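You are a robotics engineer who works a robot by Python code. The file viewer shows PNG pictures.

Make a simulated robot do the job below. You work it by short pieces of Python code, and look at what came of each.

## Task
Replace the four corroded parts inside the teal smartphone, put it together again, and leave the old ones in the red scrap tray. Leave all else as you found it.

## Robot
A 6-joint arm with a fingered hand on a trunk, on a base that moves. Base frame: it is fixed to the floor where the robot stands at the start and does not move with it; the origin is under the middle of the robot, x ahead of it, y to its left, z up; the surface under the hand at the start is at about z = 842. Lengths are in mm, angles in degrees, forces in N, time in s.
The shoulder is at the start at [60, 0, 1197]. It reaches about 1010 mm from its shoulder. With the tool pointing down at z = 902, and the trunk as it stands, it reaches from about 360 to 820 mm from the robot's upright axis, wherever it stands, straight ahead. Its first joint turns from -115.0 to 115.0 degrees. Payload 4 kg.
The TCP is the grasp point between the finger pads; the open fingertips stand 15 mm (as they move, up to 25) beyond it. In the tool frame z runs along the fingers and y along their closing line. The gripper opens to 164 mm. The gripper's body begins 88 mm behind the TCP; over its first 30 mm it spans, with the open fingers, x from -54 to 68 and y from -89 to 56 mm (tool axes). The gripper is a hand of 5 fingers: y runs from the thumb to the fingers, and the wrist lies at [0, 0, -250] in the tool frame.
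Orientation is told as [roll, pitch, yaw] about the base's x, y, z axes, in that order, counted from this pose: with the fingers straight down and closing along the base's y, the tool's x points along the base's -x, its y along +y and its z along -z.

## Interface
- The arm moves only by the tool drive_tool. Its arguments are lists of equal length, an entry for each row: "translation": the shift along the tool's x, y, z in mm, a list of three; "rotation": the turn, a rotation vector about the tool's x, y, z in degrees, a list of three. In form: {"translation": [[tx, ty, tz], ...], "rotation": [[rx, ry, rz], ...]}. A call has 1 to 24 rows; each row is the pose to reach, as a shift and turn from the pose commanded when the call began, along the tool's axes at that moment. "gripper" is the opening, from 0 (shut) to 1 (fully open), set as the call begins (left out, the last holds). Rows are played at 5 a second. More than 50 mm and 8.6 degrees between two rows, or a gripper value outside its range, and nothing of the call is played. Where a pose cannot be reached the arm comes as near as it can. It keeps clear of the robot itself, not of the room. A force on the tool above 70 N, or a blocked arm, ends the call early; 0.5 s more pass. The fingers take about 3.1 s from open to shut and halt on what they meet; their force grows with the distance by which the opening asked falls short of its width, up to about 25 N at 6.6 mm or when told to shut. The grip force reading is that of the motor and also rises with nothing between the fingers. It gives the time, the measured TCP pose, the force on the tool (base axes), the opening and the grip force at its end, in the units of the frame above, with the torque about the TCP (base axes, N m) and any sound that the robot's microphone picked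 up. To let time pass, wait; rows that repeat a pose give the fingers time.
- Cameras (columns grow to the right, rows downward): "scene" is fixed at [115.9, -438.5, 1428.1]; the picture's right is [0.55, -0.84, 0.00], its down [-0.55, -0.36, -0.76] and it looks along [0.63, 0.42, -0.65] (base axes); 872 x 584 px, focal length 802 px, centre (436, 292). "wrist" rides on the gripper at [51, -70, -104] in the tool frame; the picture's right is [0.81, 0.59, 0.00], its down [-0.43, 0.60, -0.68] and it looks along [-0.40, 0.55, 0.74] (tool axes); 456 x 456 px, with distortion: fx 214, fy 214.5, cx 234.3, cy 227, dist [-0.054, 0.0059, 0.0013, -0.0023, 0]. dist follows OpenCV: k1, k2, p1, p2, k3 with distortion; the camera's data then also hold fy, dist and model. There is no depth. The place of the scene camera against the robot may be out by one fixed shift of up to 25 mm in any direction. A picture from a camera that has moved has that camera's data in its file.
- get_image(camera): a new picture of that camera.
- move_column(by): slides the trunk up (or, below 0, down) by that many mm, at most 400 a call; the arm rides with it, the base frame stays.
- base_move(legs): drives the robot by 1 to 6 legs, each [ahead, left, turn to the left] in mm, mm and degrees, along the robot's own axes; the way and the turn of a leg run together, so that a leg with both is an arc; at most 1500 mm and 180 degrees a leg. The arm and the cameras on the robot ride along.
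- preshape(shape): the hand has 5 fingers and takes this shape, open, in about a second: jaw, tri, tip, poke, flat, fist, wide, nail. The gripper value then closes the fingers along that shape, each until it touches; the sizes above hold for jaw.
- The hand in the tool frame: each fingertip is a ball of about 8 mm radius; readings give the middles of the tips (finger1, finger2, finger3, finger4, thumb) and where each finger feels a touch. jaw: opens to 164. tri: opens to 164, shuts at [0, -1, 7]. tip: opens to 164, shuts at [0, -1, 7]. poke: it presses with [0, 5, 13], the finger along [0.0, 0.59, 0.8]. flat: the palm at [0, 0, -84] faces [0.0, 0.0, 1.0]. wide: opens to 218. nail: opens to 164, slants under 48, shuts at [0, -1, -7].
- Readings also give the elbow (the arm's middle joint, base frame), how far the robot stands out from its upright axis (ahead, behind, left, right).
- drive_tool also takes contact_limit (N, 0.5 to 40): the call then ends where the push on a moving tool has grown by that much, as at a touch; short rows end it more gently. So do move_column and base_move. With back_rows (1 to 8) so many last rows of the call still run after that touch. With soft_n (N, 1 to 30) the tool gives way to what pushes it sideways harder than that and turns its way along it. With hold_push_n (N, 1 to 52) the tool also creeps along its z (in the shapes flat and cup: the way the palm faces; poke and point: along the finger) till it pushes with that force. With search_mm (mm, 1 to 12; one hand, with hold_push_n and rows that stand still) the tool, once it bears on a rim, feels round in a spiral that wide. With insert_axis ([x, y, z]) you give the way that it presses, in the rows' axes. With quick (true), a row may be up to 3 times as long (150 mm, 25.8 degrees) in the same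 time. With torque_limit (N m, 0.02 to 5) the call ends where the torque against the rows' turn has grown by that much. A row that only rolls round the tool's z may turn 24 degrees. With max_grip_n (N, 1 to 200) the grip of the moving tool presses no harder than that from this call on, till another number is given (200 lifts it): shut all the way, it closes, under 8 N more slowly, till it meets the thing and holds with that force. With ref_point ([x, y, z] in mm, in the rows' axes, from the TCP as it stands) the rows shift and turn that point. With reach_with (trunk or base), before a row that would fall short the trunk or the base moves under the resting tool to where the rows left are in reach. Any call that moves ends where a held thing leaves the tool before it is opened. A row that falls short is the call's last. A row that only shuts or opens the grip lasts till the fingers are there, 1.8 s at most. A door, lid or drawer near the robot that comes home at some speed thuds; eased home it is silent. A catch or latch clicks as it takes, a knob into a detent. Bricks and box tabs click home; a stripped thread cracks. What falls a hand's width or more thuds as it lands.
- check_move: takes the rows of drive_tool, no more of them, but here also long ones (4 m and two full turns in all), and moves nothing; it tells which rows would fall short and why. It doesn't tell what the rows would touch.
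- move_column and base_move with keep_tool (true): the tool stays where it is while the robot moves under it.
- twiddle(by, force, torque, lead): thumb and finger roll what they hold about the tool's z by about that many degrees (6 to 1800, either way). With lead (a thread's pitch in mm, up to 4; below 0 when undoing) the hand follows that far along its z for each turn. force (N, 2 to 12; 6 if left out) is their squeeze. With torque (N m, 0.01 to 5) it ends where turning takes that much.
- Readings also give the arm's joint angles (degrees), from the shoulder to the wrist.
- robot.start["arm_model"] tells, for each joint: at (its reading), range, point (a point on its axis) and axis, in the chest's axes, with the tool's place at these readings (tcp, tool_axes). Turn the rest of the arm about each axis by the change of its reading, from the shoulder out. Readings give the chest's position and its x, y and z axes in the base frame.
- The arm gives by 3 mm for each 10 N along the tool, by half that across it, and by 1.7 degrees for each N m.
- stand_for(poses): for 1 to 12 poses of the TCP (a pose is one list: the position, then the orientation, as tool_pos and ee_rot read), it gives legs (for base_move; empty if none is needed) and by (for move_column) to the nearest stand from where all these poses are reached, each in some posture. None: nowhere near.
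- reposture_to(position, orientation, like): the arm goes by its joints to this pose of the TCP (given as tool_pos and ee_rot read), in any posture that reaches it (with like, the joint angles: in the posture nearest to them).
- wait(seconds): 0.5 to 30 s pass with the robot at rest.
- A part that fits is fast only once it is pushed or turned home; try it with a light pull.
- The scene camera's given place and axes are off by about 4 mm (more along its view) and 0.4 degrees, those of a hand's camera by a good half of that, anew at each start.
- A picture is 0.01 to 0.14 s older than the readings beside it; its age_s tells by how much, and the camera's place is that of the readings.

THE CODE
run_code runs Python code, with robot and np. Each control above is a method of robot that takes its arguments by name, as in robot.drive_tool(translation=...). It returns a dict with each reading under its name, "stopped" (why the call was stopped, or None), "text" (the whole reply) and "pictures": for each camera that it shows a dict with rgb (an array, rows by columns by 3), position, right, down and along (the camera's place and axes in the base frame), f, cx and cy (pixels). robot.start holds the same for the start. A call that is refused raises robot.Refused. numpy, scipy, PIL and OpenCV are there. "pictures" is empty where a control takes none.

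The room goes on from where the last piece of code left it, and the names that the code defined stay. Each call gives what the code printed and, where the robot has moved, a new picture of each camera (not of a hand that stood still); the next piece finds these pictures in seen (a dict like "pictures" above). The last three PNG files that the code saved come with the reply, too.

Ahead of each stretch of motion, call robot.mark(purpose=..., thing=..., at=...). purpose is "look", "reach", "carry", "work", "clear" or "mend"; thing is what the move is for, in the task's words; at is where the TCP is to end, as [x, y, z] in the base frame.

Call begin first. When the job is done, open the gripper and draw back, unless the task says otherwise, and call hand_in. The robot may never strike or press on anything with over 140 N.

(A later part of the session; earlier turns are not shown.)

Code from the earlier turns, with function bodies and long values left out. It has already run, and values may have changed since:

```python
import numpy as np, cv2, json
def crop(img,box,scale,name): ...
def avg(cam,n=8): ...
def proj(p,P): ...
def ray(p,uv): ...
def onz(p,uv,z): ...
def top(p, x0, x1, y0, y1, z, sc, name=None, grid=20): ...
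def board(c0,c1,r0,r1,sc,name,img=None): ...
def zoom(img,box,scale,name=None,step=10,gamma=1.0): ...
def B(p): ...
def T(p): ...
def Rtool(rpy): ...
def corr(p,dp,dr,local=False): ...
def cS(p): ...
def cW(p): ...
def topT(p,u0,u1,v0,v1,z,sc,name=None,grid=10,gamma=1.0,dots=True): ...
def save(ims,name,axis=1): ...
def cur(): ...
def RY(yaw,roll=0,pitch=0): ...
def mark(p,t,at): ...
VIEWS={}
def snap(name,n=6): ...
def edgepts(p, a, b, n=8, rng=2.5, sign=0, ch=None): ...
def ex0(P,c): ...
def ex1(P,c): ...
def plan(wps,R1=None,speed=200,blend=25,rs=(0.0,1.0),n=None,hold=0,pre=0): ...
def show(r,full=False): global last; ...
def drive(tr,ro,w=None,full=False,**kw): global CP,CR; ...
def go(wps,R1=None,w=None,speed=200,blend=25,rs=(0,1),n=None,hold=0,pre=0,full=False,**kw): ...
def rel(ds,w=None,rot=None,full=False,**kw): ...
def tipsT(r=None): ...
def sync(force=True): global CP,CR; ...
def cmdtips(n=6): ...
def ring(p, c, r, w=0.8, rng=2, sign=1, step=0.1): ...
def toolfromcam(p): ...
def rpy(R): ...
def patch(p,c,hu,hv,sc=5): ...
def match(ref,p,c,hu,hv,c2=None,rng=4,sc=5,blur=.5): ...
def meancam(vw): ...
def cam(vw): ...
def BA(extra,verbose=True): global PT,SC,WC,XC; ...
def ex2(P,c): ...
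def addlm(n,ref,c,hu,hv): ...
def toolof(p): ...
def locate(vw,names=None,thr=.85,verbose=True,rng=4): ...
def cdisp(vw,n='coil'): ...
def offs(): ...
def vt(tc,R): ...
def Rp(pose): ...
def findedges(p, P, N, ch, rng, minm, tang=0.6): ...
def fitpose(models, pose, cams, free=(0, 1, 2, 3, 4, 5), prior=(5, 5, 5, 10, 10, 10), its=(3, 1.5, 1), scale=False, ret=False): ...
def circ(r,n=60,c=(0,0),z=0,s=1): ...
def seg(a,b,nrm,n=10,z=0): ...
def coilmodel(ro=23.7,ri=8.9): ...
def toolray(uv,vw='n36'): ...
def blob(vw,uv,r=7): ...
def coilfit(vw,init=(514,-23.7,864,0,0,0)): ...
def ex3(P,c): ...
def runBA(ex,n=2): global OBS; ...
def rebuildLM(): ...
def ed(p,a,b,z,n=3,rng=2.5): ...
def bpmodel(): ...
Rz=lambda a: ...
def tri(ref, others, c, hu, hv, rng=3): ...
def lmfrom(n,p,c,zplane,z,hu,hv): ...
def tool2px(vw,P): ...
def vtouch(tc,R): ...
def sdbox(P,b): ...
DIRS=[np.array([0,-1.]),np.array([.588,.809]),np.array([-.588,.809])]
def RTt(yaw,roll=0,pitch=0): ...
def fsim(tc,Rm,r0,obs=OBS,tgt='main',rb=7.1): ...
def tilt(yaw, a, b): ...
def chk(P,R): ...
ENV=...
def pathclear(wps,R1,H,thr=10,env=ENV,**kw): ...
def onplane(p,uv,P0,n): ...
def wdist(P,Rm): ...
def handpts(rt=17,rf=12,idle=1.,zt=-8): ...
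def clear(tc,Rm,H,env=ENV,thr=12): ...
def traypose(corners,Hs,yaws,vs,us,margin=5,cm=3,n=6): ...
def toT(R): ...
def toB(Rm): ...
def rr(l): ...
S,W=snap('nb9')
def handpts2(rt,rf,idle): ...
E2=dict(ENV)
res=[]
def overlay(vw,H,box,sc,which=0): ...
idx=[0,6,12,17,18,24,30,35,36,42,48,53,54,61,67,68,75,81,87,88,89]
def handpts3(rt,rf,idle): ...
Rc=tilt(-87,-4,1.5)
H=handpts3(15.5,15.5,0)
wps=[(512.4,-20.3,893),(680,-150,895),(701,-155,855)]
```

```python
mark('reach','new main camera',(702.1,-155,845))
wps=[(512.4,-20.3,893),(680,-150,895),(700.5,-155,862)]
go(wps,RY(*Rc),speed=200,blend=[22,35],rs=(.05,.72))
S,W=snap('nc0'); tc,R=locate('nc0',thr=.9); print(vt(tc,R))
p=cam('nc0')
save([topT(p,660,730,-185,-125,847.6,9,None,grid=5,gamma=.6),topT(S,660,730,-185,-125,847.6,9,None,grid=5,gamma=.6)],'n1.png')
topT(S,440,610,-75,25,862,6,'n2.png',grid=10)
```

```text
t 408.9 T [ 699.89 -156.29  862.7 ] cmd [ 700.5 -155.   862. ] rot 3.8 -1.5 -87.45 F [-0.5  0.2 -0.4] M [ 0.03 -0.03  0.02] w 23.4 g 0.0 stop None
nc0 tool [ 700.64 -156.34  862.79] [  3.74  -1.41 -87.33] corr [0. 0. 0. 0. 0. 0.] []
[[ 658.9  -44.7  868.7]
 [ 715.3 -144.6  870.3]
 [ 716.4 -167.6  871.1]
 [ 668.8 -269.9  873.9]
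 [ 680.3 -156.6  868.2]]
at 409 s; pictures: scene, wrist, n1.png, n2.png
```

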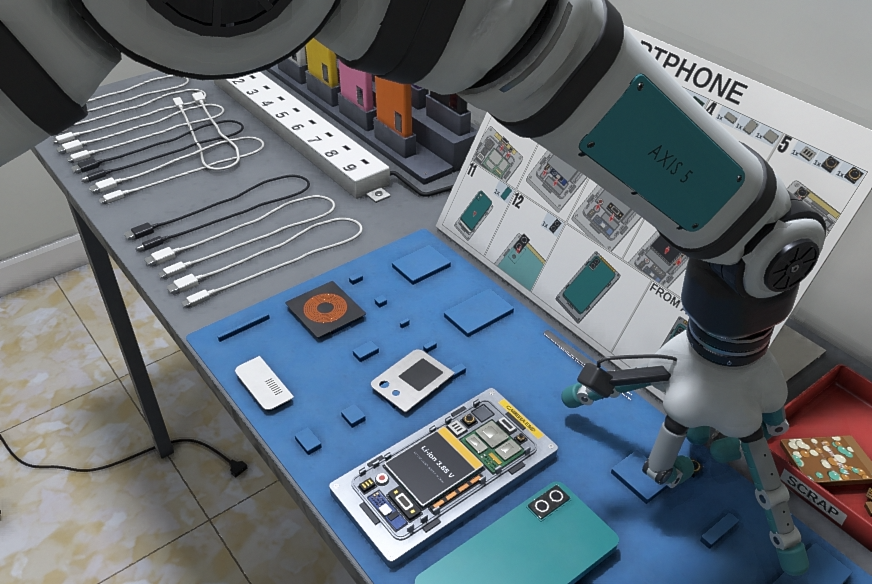

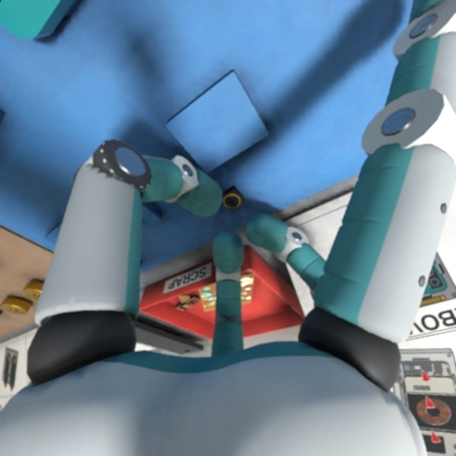

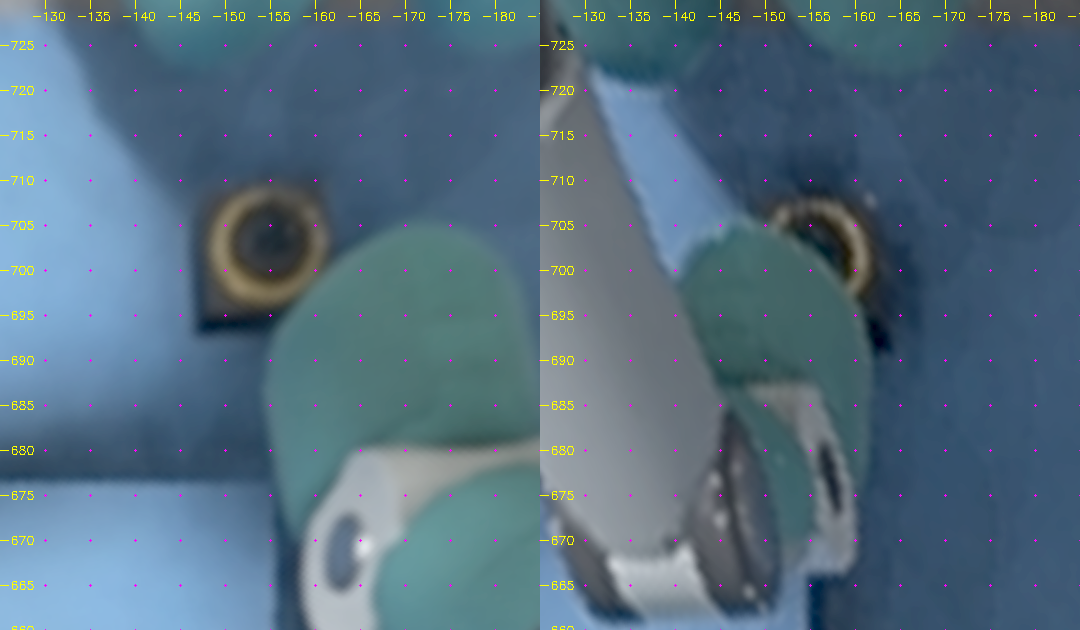

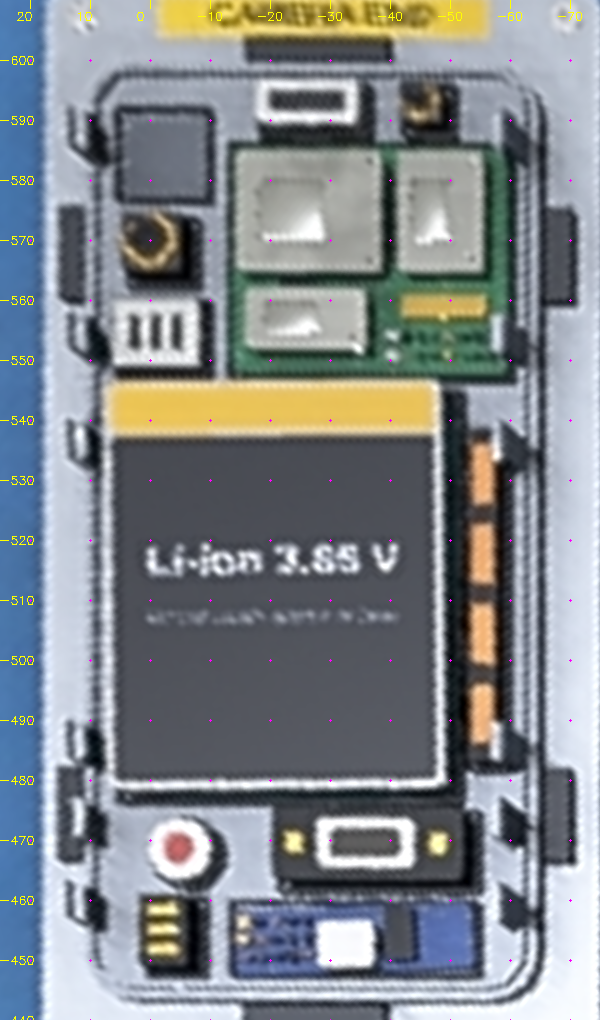

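```python
d=np.array([2.2,.8,-12.3])
r=rel([d*k for k in(.3,.65,.9,1)],w=16.5,contact_limit=2,full=True)
S,W=snap('nc1'); tc,R=locate('nc1',thr=.9); print(vt(tc,R))
p=cam('nc1')
save([topT(p,660,730,-185,-125,847.6,9,None,grid=5,gamma=.6),topT(S,660,730,-185,-125,847.6,9,None,grid=5,gamma=.6)],'n1.png')
```

```text
t 410.0 T [ 702.72 -155.    850.5 ] cmd [ 702.7 -154.2  849.7] rot 3.7 -1.5 -87.45 F [-0.1 -0.   0.1] M [0.   0.   0.01] w 16.8 g 0.1 stop None
    tips [[112.4, -36.2, -9.3], [9.4, 12.9, -6.3], [-9.9, 13.4, -6.8], [-113.1, -37.5, -11.6], [0.0, -15.9, -7.7]] touch None joints [34.0, 59.5, 0.0, 72.7, -0.3, 43.7, -17.5]
nc1 tool [ 702.49 -155.04  850.29] [  3.73  -1.47 -87.35] corr [0. 0. 0. 0. 0. 0.] []
[[ 660.6  -44.3  854.3]
 [ 714.5 -144.9  857.2]
 [ 715.9 -164.1  858.2]
 [ 669.6 -269.5  862.3]
 [ 686.1 -155.6  856.9]]
at 410 s; pictures: scene, wrist, n1.png
```

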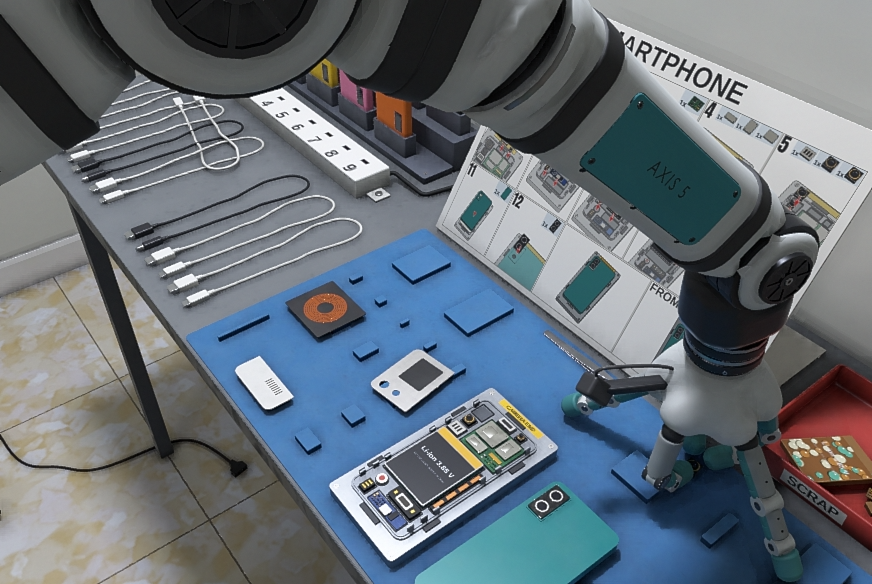

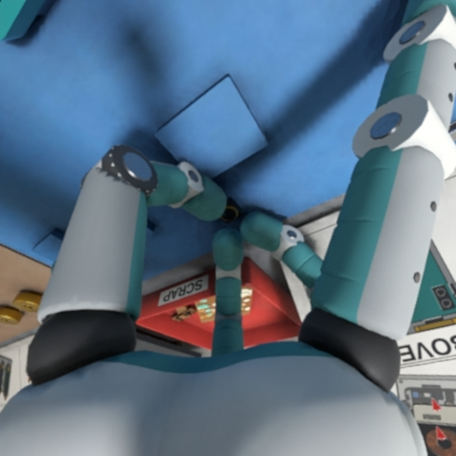

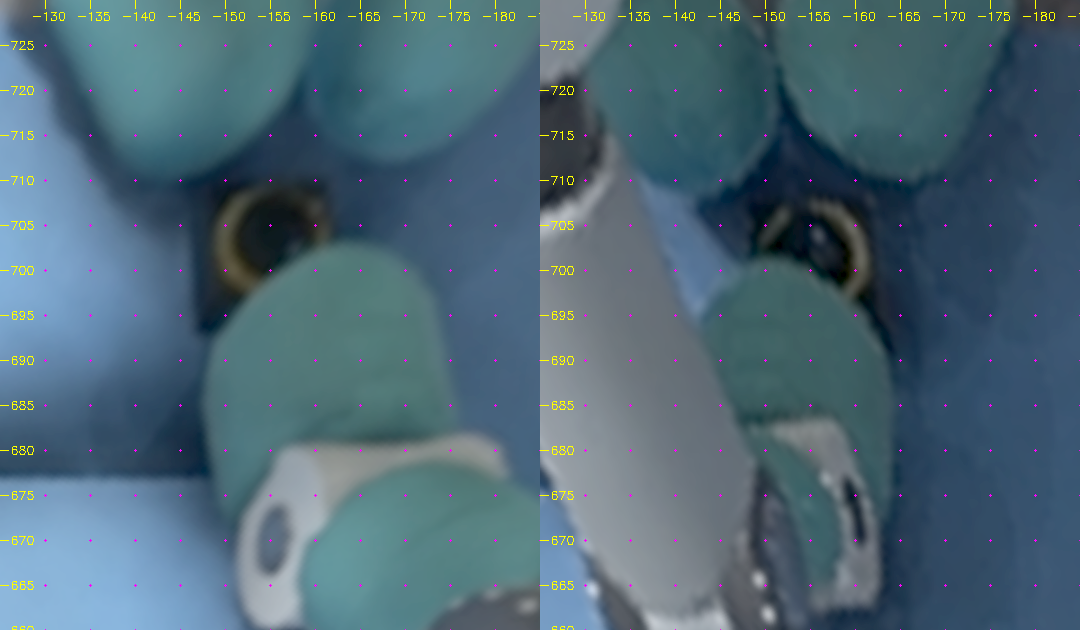

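```python
r=rel([(.8,0,-1),(1.2,0,-2.4),(1.2,0,-3.8),(1.2,0,-4.8),(1.2,0,-5.6),(1.2,0,-5.6)],contact_limit=2,full=True)
S,W=snap('nc2'); tc,R=locate('nc2',thr=.9); print(vt(tc,R),vtouch(tc,R),offs())
p=cam('nc2')
save([topT(p,660,730,-185,-125,847.6,9,None,grid=5,gamma=.6),topT(S,660,730,-185,-125,847.6,9,None,grid=5,gamma=.6)],'n1.png')
```

```text
t 411.6 T [ 704.25 -156.06  847.5 ] cmd [ 704.33 -156.02  847.02] rot 3.7 -1.5 -87.45 F [-0.5 -0.3  1.6] M [-0.04 -0.01 -0.02] w 16.8 g 0.0 stop stopped in row 6: the force on the tool changed by as much as was asked; the commanded pose now lies on the row's line, as far along as the tool got
    {'stopped in row 6': "the force on the tool changed by as much as was asked; the commanded pose now lies on the row's line, as far along as the tool got"}
    touch [None, None, None, None, [676.2, -155.5, 849.0]]
    tips [[113.5, -36.8, -11.1], [9.4, 12.9, -6.3], [-9.9, 13.4, -6.8], [-109.3, -35.1, -8.5], [0.0, -15.9, -7.7]] touch [None, None, None, None, [1.8, -27.8, -3.3]] joints [34.0, 60.1, 0.0, 71.9, -0.5, 43.9, -17.4]
nc2 tool [ 704.86 -155.55  847.79] [  3.64  -1.53 -87.23] corr [0. 0. 0. 0. 0. 0.] []
[[ 662.   -43.8  853.5]
 [ 716.9 -145.4  854.6]
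 [ 718.3 -164.6  855.7]
 [ 674.6 -266.2  857. ]
 [ 688.5 -156.2  854.5]] [None, None, None, None, [676.8, -155.1, 849.3]] [None, None, None, None, [1.8, -11.9, 4.4]]
at 412 s; pictures: scene, wrist, n1.png
```

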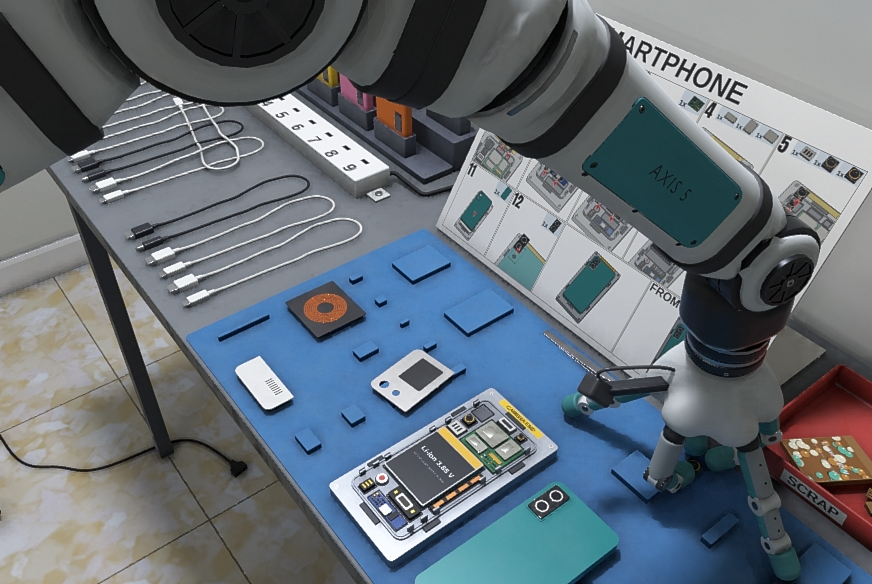

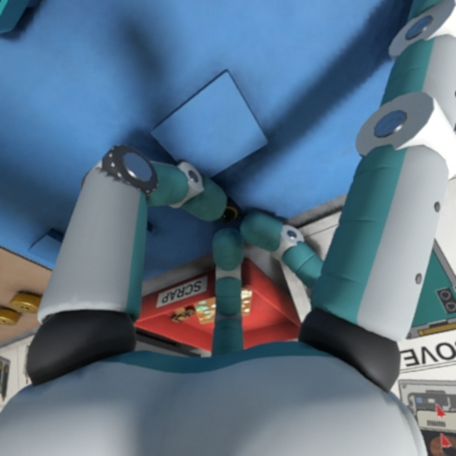

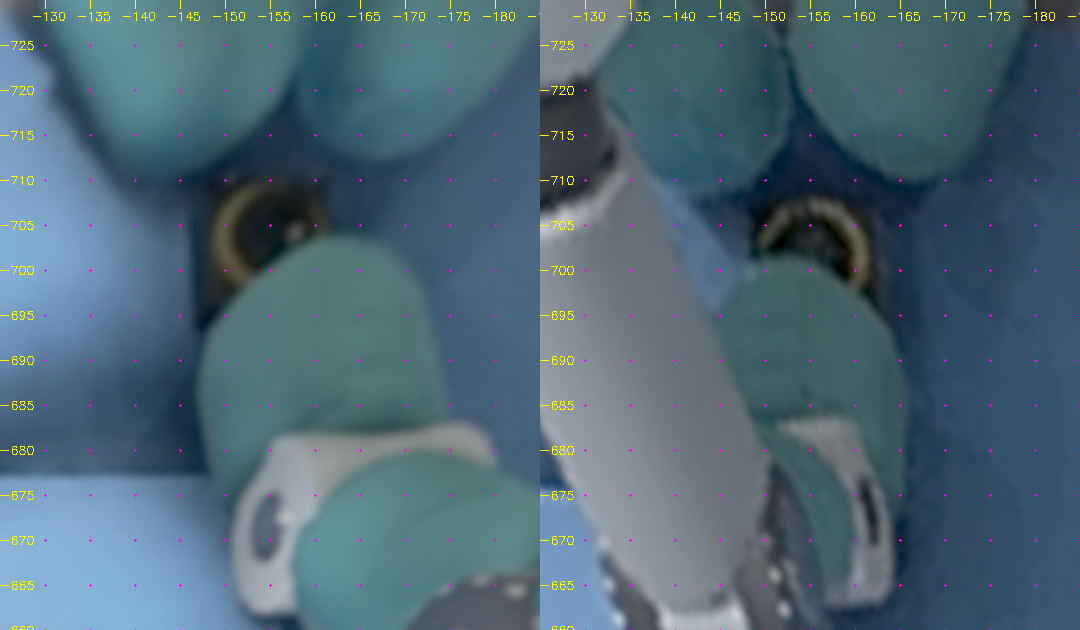

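```python
def handpts4(rt,rf,idle):
    P=[]
    for n,r0,kr,kz in zip(DIRS,(rt,rf,rf),(62,60,60),(-38,-33,-33)):
        pts=np.array([(r0,-7.8),(r0+26,-16.2),(kr+(r0-18.5)*.55,kz),(45,-90)])
        for j,(a,b) in enumerate(zip(pts[:-1],pts[1:])):
            for s_ in np.linspace(0,1,10): q=a+(b-a)*s_; P.append((*(q[0]*n),q[1],7.9 if j==0 else 9.))
    H=handpts(rt,rf,idle)[54:].copy(); H[np.hypot(H[:,0],H[:,1])>85,3]=7.5; return np.r_[np.array(P),H]
E2['Bp']=(641,675,-154,-112,848.3); E2['spbat']=(640,718,-300,-267,848.3); E2['jig']=(429,619,-71,23,854.6)
H=handpts4(16,16,0)
print('now',clear((702.7,-155.55,846.8),RTt(*tilt(-87.3,-3.7,1.5)),H,E2,8))
for yaw in(-87,-83,-80,-77,-74,-70,-67):
  for a in(-4,-2,0):
    b=1.5; Rm=RTt(*tilt(yaw,a,b)); e=np.array([np.cos(np.radians(yaw+90)),np.sin(np.radians(yaw+90))])
    P=np.r_[np.array([701.3,-155.3])+1.2*e,844.9+7*np.sin(np.radians(a))]
    c=clear(P,Rm,H,E2,8); c.pop('table',None); c.pop('wL',None); print(yaw,a,P.round(1),c)
```

```text
now {'mat': 2.7, 'table': 4.7, 'wN': 1.7, 'wL': 3.4, 'spbat': 2.6, 'Bp': 0.3, 'board': 2.8}
-87 -4 [ 702.5 -155.2  844.4] {'mat': 0.1, 'wN': 0.6, 'spbat': -0.0, 'Bp': -2.0, 'board': 2.8}
-87 -2 [ 702.5 -155.2  844.7] {'mat': 1.6, 'wN': -1.0, 'spbat': 1.5, 'Bp': -0.9, 'board': 1.2}
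-87 0 [ 702.5 -155.2  844.9] {'mat': 2.3, 'wN': -2.5, 'spbat': 3.0, 'Bp': 0.2, 'board': -0.3}
-83 -4 [ 702.5 -155.2  844.4] {'mat': 0.1, 'wN': -0.9, 'spbat': -0.0, 'Bp': -1.1, 'board': 5.4}
-83 -2 [ 702.5 -155.2  844.7] {'mat': 1.6, 'wN': -2.4, 'spbat': 1.5, 'Bp': -0.2, 'board': 3.8}
-83 0 [ 702.5 -155.2  844.9] {'mat': 2.3, 'wN': -3.8, 'spbat': 3.0, 'Bp': 0.8, 'board': 2.3}
-80 -4 [ 702.5 -155.1  844.4] {'mat': 0.1, 'wN': -1.9, 'spbat': -0.0, 'Bp': -0.3, 'board': 7.5}
-80 -2 [ 702.5 -155.1  844.7] {'mat': 1.6, 'wN': -3.4, 'spbat': 1.5, 'Bp': 0.6, 'board': 6.0}
-80 0 [ 702.5 -155.1  844.9] {'mat': 2.3, 'wN': -4.8, 'spbat': 3.0, 'Bp': 1.5, 'board': 4.5}
-77 -4 [ 702.5 -155.   844.4] {'mat': 0.1, 'wN': -2.7, 'spbat': -0.0, 'Bp': 0.7, 'board': 9.7}
-77 -2 [ 702.5 -155.   844.7] {'mat': 1.6, 'wN': -4.2, 'spbat': 1.5, 'Bp': 1.4, 'board': 8.2}
-77 0 [ 702.5 -155.   844.9] {'mat': 2.3, 'wN': -5.6, 'spbat': 3.0, 'Bp': 2.2, 'board': 6.7}
-74 -4 [ 702.5 -155.   844.4] {'mat': 0.1, 'wN': -3.3, 'spbat': -0.0, 'Bp': 1.8, 'board': 12.0}
-74 -2 [ 702.5 -155.   844.7] {'mat': 1.6, 'wN': -4.7, 'spbat': 1.5, 'Bp': 2.4, 'board': 10.5}
-74 0 [ 702.5 -155.   844.9] {'mat': 2.3, 'wN': -6.0, 'spbat': 3.0, 'Bp': 3.1, 'board': 9.0}
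-70 -4 [ 702.4 -154.9  844.4] {'mat': 0.1, 'wN': -2.5, 'spbat': -0.0, 'Bp': 3.2, 'jig': 2.7, 'board': 15.2}
-70 -2 [ 702.4 -154.9  844.7] {'mat': 1.6, 'wN': -3.3, 'spbat': 1.5, 'Bp': 3.8, 'jig': 2.9, 'board': 13.7}
-70 0 [ 702.4 -154.9  844.9] {'mat': 2.3, 'wN': -3.9, 'spbat': 3.0, 'Bp': 4.4, 'jig': 3.2, 'board': 12.3}
-67 -4 [ 702.4 -154.8  844.4] {'mat': 0.1, 'wN': -0.9, 'spbat': -0.0, 'Bp': 4.4, 'jig': -2.1, 'board': 12.9}
-67 -2 [ 702.4 -154.8  844.7] {'mat': 1.6, 'wN': -1.3, 'spbat': 1.5, 'Bp': 4.8, 'jig': -1.9, 'board': 12.3}
-67 0 [ 702.4 -154.8  844.9] {'mat': 2.3, 'wN': -1.4, 'spbat': 3.0, 'Bp': 5.3, 'jig': -1.6, 'board': 11.7}
at 412 s; pictures: none, as the robot has not moved
```

```python
Sx=cS(VIEWS['nb9'][0]); p0=cam('nc0'); pt=cW(VIEWS['t1'][1])
ims=[np.concatenate([topT(q,735,785,-215,-160,z,7,None,grid=10,gamma=.7) for q in(Sx,p0,pt)],1) for z in(864,869)]
save(ims,'n1.png',axis=0)
save([zoom(VIEWS['nc2'][0]['rgb'],(640,380,830,560),5,gamma=.7)],'n2.png')
```

```text
at 412 s; pictures: n1.png, n2.png
```

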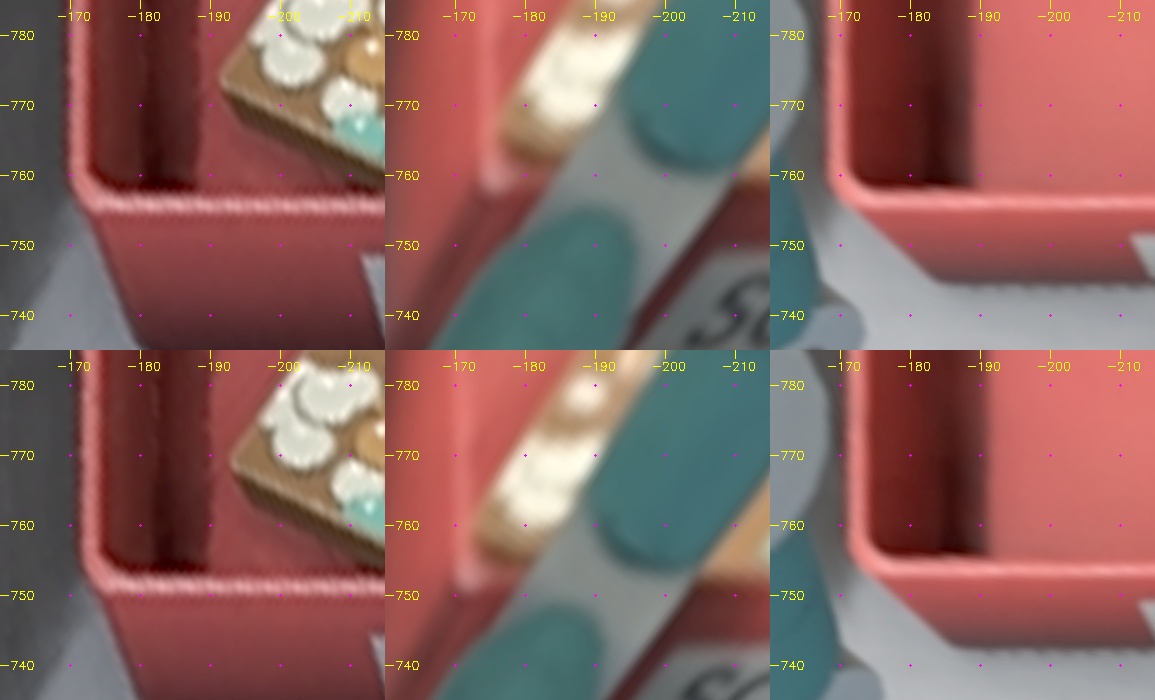

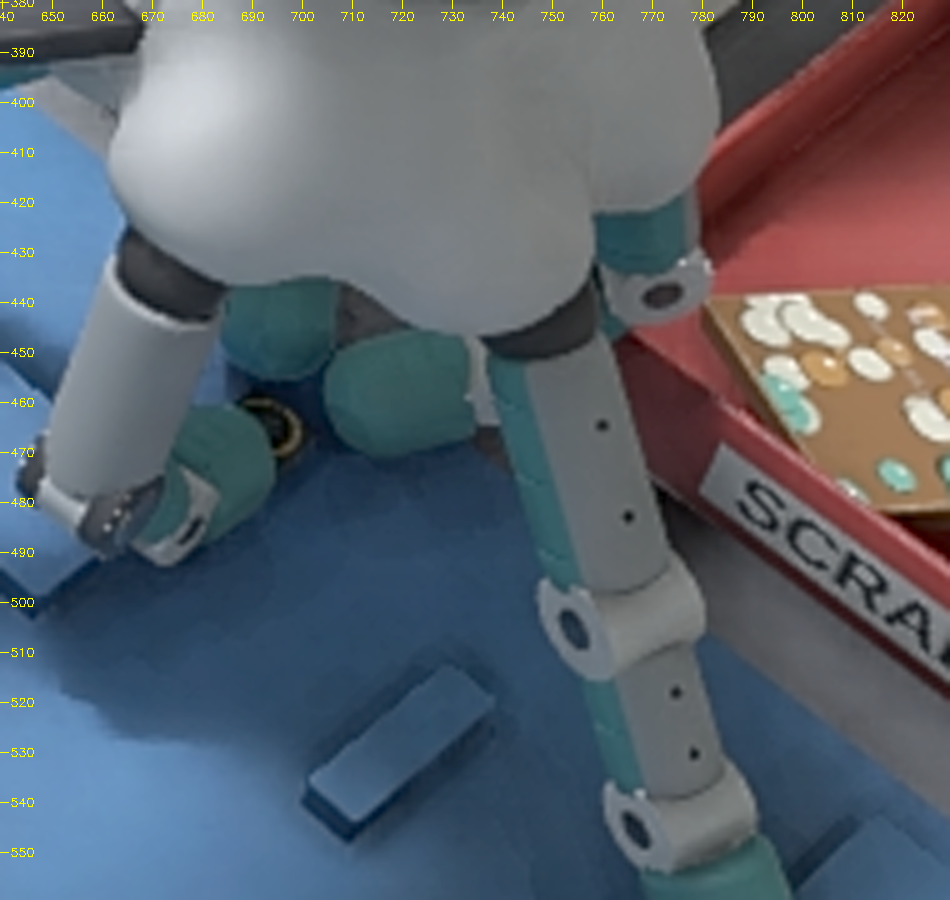

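```python
ks=(.3,.6,.85,1,1)
r=rel([(-.2*k,-.6*k,-1.9*k*k) for k in ks],rot=[(0,-.5*k,3.5*k) for k in ks],contact_limit=3.5,full=True)
S,W=snap('nc3'); tc,R=locate('nc3',thr=.9); print(vt(tc,R),vtouch(tc,R),offs())
p=cam('nc3')
save([topT(p,660,730,-185,-125,847.6,9,None,grid=5,gamma=.6),topT(S,660,730,-185,-125,847.6,9,None,grid=5,gamma=.6)],'n1.png')
```

```text
t 413.3 T [ 704.13 -156.63  847.6 ] cmd [ 704.2  -156.57  846.88] rot 4.0 -1.6 -84.25 F [-0.5 -0.4  2.4] M [-0.04  0.08  0.04] w 15.3 g 0.1 stop stopped in row 5: the force on the tool changed by as much as was asked; the commanded pose now lies on the row's line, as far along as the tool got
    {'stopped in row 5': "the force on the tool changed by as much as was asked; the commanded pose now lies on the row's line, as far along as the tool got"}
    touch [None, None, None, None, [675.9, -155.7, 848.7]]
    tips [[113.5, -36.8, -11.1], [9.4, 12.9, -6.3], [-9.9, 13.4, -6.8], [-109.3, -35.1, -8.5], [-0.2, -15.4, -7.2]] touch [None, None, None, None, [3.7, -27.8, -3.2]] joints [34.2, 59.9, 0.0, 72.4, -0.1, 43.3, -21.0]
nc3 tool [ 703.61 -156.75  848.1 ] [  3.98  -1.6  -84.19] corr [0. 0. 0. 0. 0. 0.] []
[[ 654.8  -47.4  853.5]
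 [ 715.  -145.9  855. ]
 [ 717.4 -165.1  856.1]
 [ 679.2 -268.9  857.2]
 [ 687.8 -158.4  854.2]] [None, None, None, None, [675.4, -155.9, 849.3]] [None, None, None, None, [3.9, -12.4, 4.0]]
at 413 s; pictures: scene, wrist, n1.png
```

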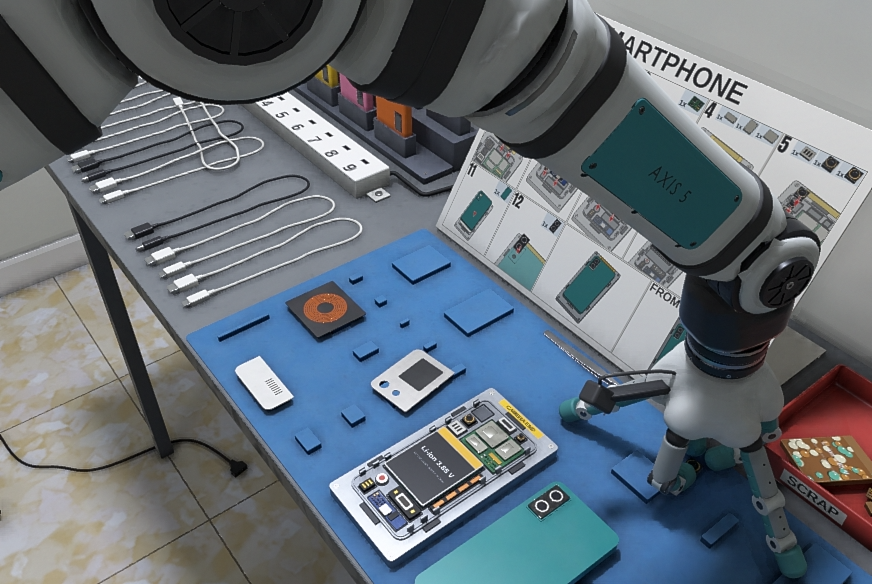

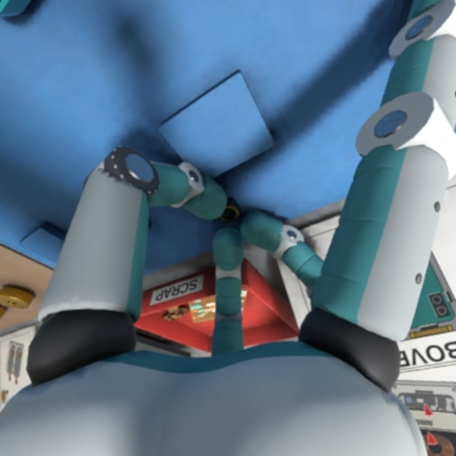

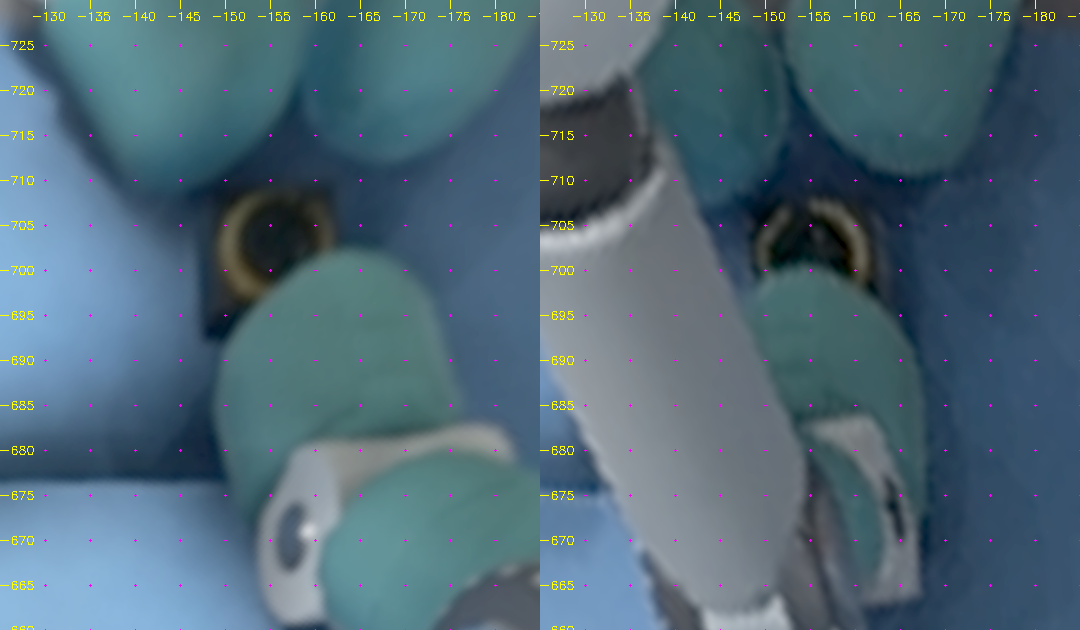

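```python
ks=(.4,.75,1,1)
r=rel([(.4*k,0,-1.9*k) for k in ks],rot=[(0,1.0*k,0) for k in ks],contact_limit=6,full=True)
S,W=snap('nc4'); tc,R=locate('nc4',thr=.9); print(vt(tc,R),vtouch(tc,R),offs())
p=cam('nc4')
save([topT(p,660,730,-185,-125,847.6,9,None,grid=5,gamma=.6),topT(S,660,730,-185,-125,847.6,9,None,grid=5,gamma=.6)],'n1.png')
```

```text
t 414.6 T [ 704.34 -156.34  847.  ] cmd [ 704.6  -156.57  844.98] rot 2.9 -1.7 -84.15 F [ 1.8 -1.7  2.7] M [-0.18  0.04 -0.01] w 17.9 g 0.1 stop None
    touch [None, None, None, [679.6, -269.8, 849.8], [675.3, -154.8, 849.1]]
    tips [[113.5, -36.8, -11.1], [9.4, 12.9, -6.3], [-9.9, 13.4, -6.8], [-109.3, -35.1, -8.5], [0.8, -17.8, -7.6]] touch [None, None, None, [-110.4, -36.2, -1.4], [4.4, -28.6, -3.7]] joints [34.0, 60.7, 0.0, 71.0, -0.7, 44.8, -20.5]
nc4 tool [ 703.76 -155.84  846.8 ] [  2.98  -1.64 -84.1 ] corr [0. 0. 0. 0. 0. 0.] []
[[ 655.   -46.6  852.7]
 [ 715.3 -145.   853.5]
 [ 717.7 -164.1  854.6]
 [ 679.7 -268.   856.6]
 [ 685.6 -156.7  853.4]] [None, None, None, [679.1, -269.3, 849.5], [674.7, -154.4, 848.9]] [None, None, None, [-1.1, -1.1, 7.1], [3.6, -10.8, 3.9]]
at 415 s; pictures: scene, wrist, n1.png
```

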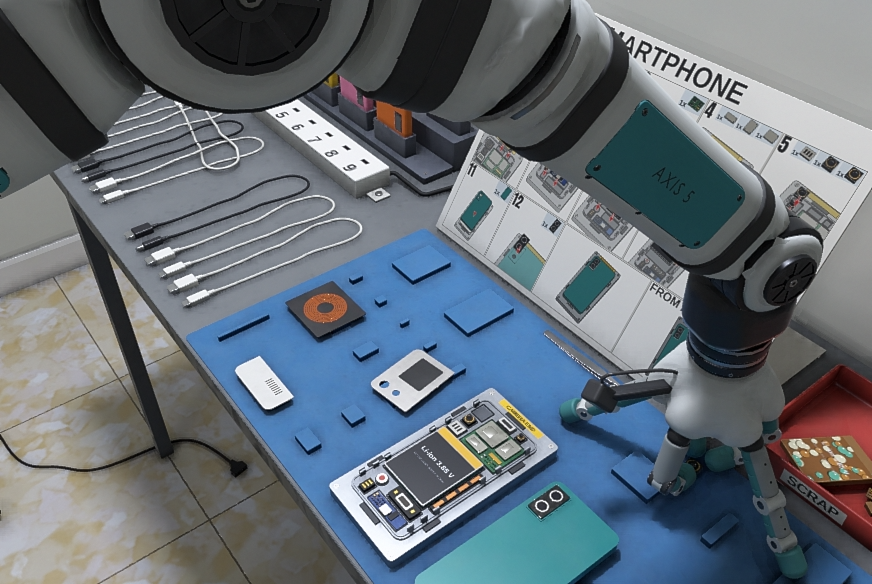

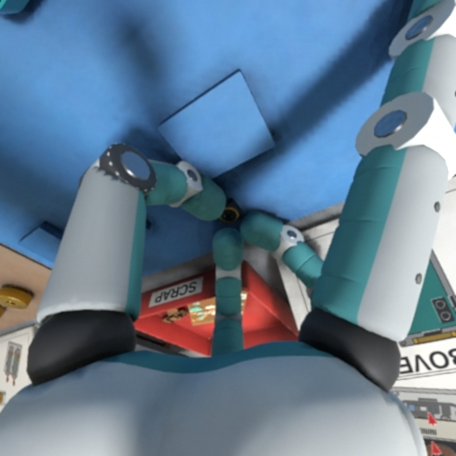

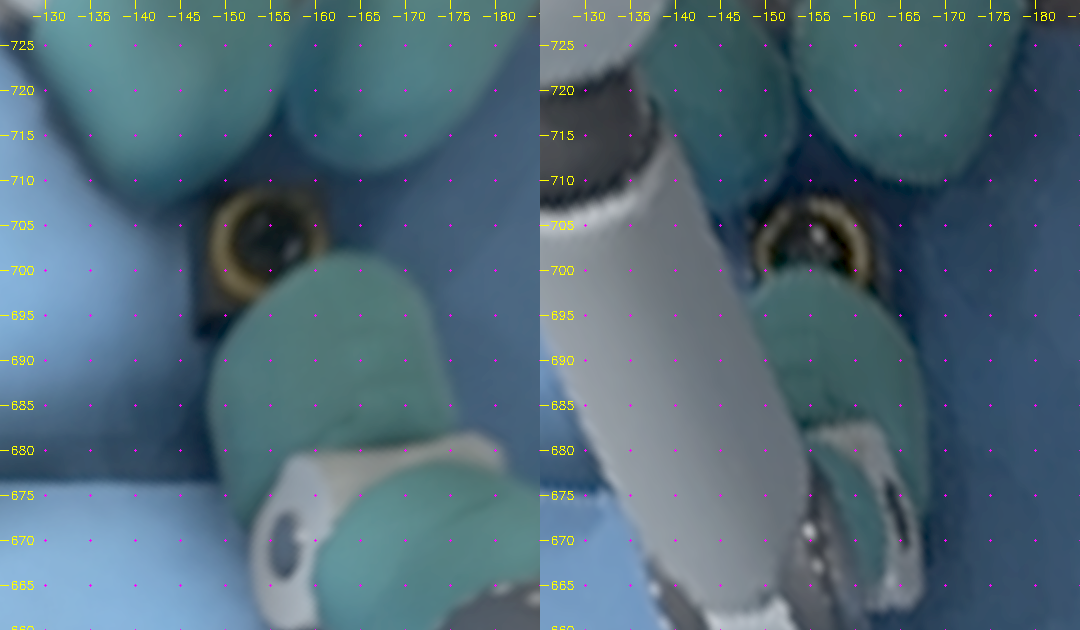

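```python
r=rel([(0,0,-.3),(0,0,-.7),(0,0,-.7),(0,0,-.7)],w=0,max_grip_n=4,full=True)
S,W=snap('nc5'); tc,R=locate('nc5',thr=.9); print(vt(tc,R),vtouch(tc,R),offs())
p=cam('nc5')
save([topT(p,660,730,-185,-125,847.6,9,None,grid=5,gamma=.6),topT(S,660,730,-185,-125,847.6,9,None,grid=5,gamma=.6)],'n1.png')
```

```text
t 415.9 T [ 704.03 -156.03  847.3 ] cmd [ 704.6  -156.57  844.28] rot 2.8 -1.5 -84.25 F [-2.1 -1.   5.3] M [-0.02  0.18  0.02] w 10.7 g 4.0 stop None
    {'mean force': [-0.7, -0.24, 5.16]}
    touch [[657.2, -51.2, 842.9], [709.3, -147.8, 847.0], [709.4, -162.9, 848.2], [679.1, -268.0, 849.4], [694.8, -157.8, 847.8]]
    tips [[107.8, -34.8, -6.9], [8.2, 10.9, -6.9], [-6.9, 10.8, -7.5], [-108.9, -35.4, -7.8], [-0.9, -14.4, -8.2]] touch [[109.1, -36.1, -0.2], [7.7, 6.1, 0.4], [-7.4, 4.7, -0.5], [-108.9, -36.0, -1.0], [-0.9, -9.3, -0.9]] joints [34.0, 60.9, 0.0, 70.7, -0.6, 45.1, -20.5]
nc5 tool [ 703.81 -155.75  847.04] [  2.9   -1.46 -84.04] corr [0. 0. 0. 0. 0. 0.] []
[[ 657.7  -52.1  849.4]
 [ 713.4 -146.3  854.3]
 [ 714.9 -161.3  855.2]
 [ 679.5 -267.6  855.8]
 [ 689.2 -158.   854.5]] [[656.6, -51.1, 842.6], [709.1, -147.5, 846.7], [709.2, -162.6, 848.0], [679.3, -267.8, 849.0], [694.6, -157.6, 847.5]] [[1.3, -1.3, 6.7], [-0.5, -4.8, 7.3], [-0.5, -6.1, 7.0], [0.0, -0.6, 6.8], [0.0, 5.1, 7.3]]
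at 416 s; pictures: scene, wrist, n1.png
```

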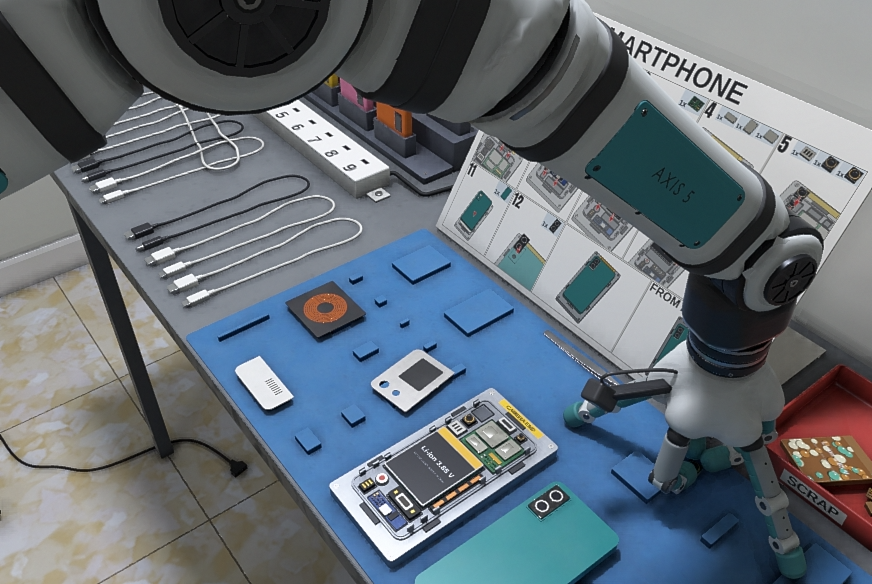

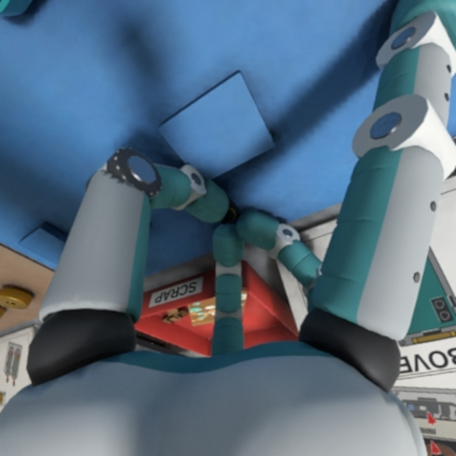

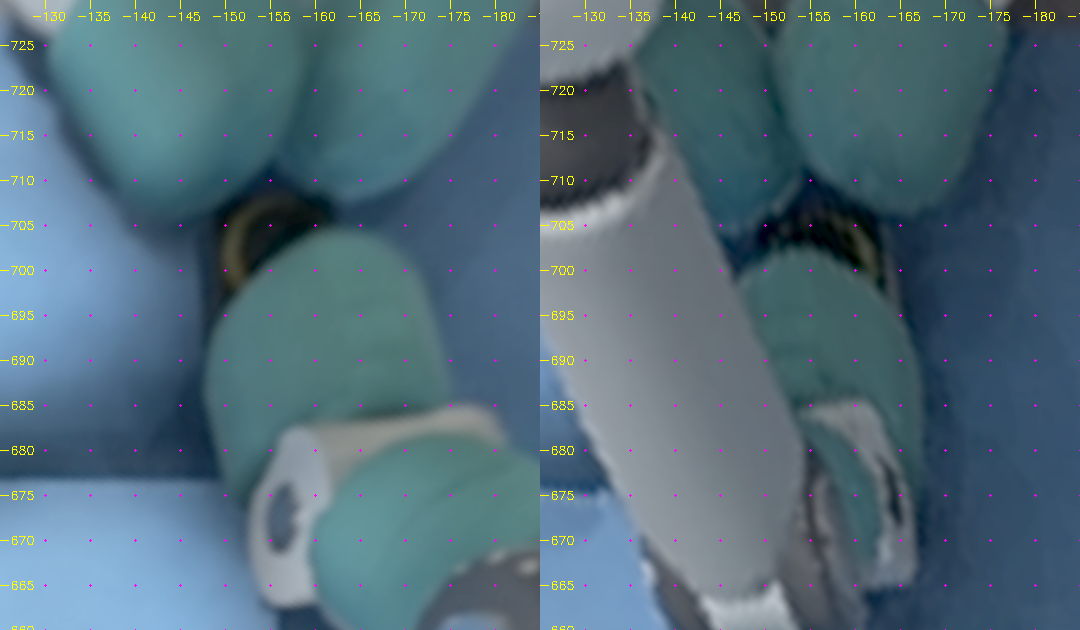

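```python
mark('carry','new main camera',(588.4,0.8,863.5))
r=rel([(0,0,1.2),(-.2,0,2.6),(-.4,0,4.4),(-.8,0,6.5),(-1.2,0,8.5)],full=True)
S,W=snap('nc6'); tc,R=locate('nc6',thr=.9); print(vt(tc,R),vtouch(tc,R),offs())
p=cam('nc6'); z=tc[2]+.7
save([topT(p,680,725,-180,-135,z,12,None,grid=5,gamma=.5),topT(S,680,725,-180,-135,z,12,None,grid=5,gamma=.5)],'n1.png')
save([zoom(VIEWS[k][1]['rgb'],(200,185,265,245),9,step=0,gamma=.55) for k in('nc5','nc6')],'n2.png')
```

```text
t 417.4 T [ 702.86 -156.64  852.6 ] cmd [ 703.4  -156.57  852.78] rot 3.0 -1.5 -84.15 F [-0.3 -0.6  0.3] M [-0.01  0.01 -0.04] w 10.6 g 3.8 stop None
    touch [None, [706.7, -149.5, 853.2], [708.1, -163.0, 853.2], None, [693.8, -157.8, 853.4]]
    tips [[102.2, -33.1, -1.0], [8.2, 10.9, -6.9], [-6.9, 10.8, -7.5], [-102.6, -32.5, -1.8], [0.2, -14.2, -7.4]] touch [None, [6.7, 4.6, -0.5], [-6.9, 4.6, -0.2], None, [-0.2, -9.1, -1.3]] joints [34.1, 59.8, 0.0, 71.6, -0.4, 45.0, -20.7]
nc6 tool [ 702.81 -156.43  853.53] [  3.09  -1.49 -84.07] corr [0. 0. 0. 0. 0. 0.] []
[[ 659.3  -58.3  850.1]
 [ 712.4 -147.   860.8]
 [ 713.8 -162.   861.8]
 [ 681.  -261.8  856.2]
 [ 688.3 -157.6  860.1]] [None, [706.7, -149.3, 854.1], [708.1, -162.8, 854.2], None, [693.7, -157.6, 854.3]] [None, [-1.5, -6.3, 6.4], [0.0, -6.2, 7.3], None, [-0.4, 5.1, 6.1]]
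at 417 s; pictures: scene, wrist, n1.png, n2.png
```

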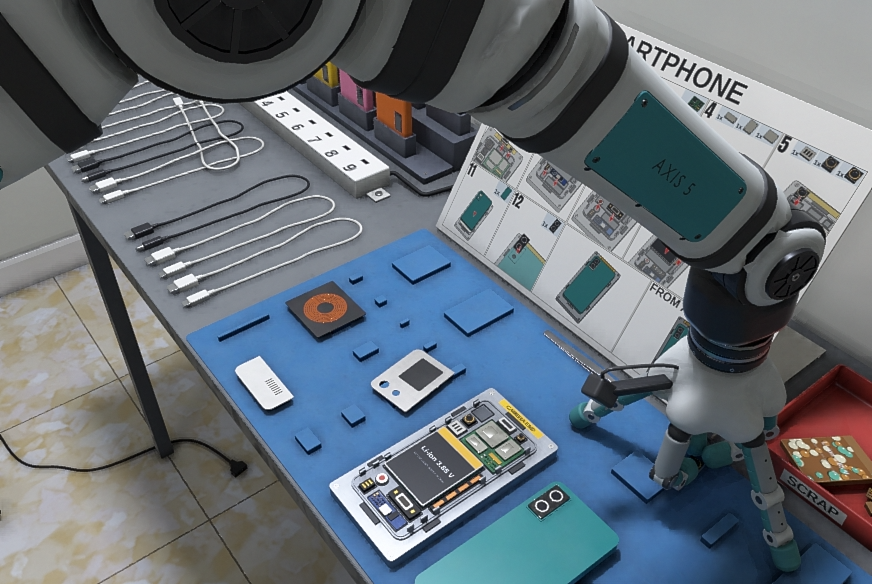

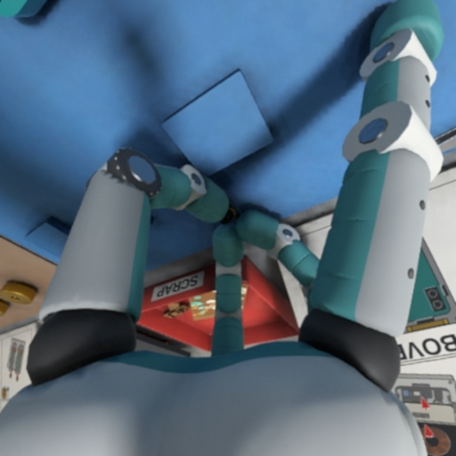

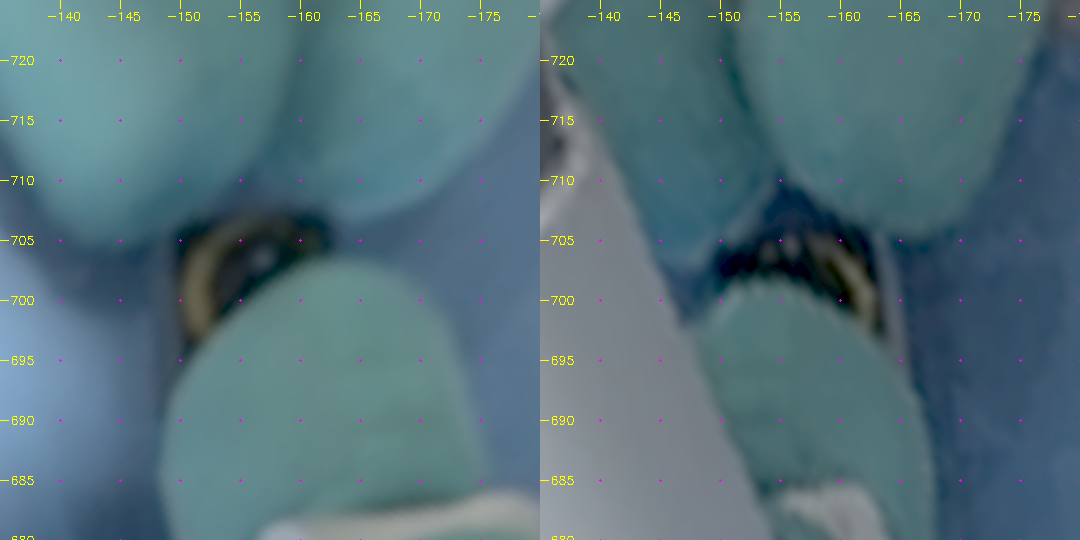

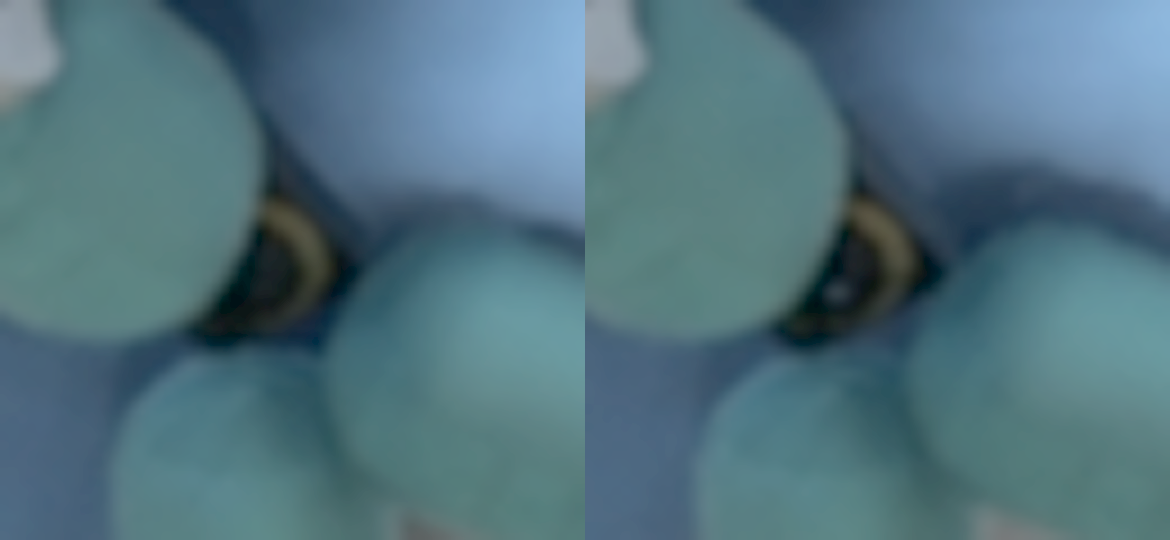

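```python
R1=RY(*tilt(-89.8,-1.5,2.7))
wps=[(696,-154,884),(598,-10,884),(589.05,0.8,869.5)]
print(pathclear(wps,R1,handpts4(13.5,13.5,.6),env=E2,speed=140,blend=[20,18],rs=(.15,.8)))
go(wps,R1,speed=140,blend=[20,18],rs=(.15,.8),full=True)
S,W=snap('nc7'); tc,R=locate('nc7',thr=.85); print(vt(tc,R),vtouch(tc,R),offs())
p=cam('nc7'); z=tc[2]+.7
save([topT(p,565,610,-22,23,z,12,None,grid=5,gamma=.5),topT(S,565,610,-22,23,z,12,None,grid=5,gamma=.5)],'n1.png')
save([zoom(VIEWS[k][1]['rgb'],(200,185,265,245),9,step=0,gamma=.55) for k in('nc6','nc7')],'n2.png')
```

```text
(12, {'mat': (3.4, [703.0, -156.0, 856.0]), 'table': (5.4, [703.0, -156.0, 856.0]), 'wN': (7.3, [703.0, -156.0, 856.0]), 'wL': (7.3, [703.0, -156.0, 856.0]), 'spbat': (6.3, [703.0, -156.0, 856.0]), 'board': (8.1, [703.0, -156.0, 856.0]), 'phone': (3.5, [589.0, 1.0, 870.0]), 'cover': (8.5, [589.0, 1.0, 870.0])})
t 420.7 T [588.73   1.47 870.7 ] cmd [589.05   0.8  869.5 ] rot 1.6 -2.6 -89.75 F [ 0.3 -0.8 -0.9] M [ 0.03  0.01 -0.01] w 9.5 g 3.7 stop None
    touch [None, [593.2, 8.8, 870.6], [593.8, -4.9, 870.8], None, [579.6, 1.1, 870.1]]
    tips [[100.6, -33.2, -1.1], [8.2, 10.8, -6.7], [-8.1, 10.6, -6.9], [-102.6, -32.5, -1.8], [0.2, -14.2, -7.4]] touch [None, [7.3, 4.5, -0.1], [-6.4, 5.0, 0.3], None, [-0.3, -9.1, 0.4]] joints [19.8, 42.1, 0.0, 104.0, -4.6, 32.2, 2.7]
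nc7 tool [587.19   1.69 871.2 ] [  1.75  -2.37 -89.74] corr [-1.56  0.2   0.59 -0.   -0.   -0.01] [('scrFL', 0.87, [0.5, 0.3]), ('clampL3', 0.91, [-0.6, -0.2])]
[[ 553.5  102.1  867.1]
 [ 597.7   10.2  877.9]
 [ 597.6   -6.1  878.8]
 [ 555.1 -100.9  876.3]
 [ 572.8    2.1  878.2]] [None, [591.7, 9.0, 871.1], [592.2, -4.7, 871.3], None, [578.1, 1.3, 870.5]] [None, [-0.9, -6.3, 6.6], [1.7, -5.6, 7.2], None, [-0.5, 5.1, 7.8]]
at 421 s; pictures: scene, wrist, n1.png, n2.png
```

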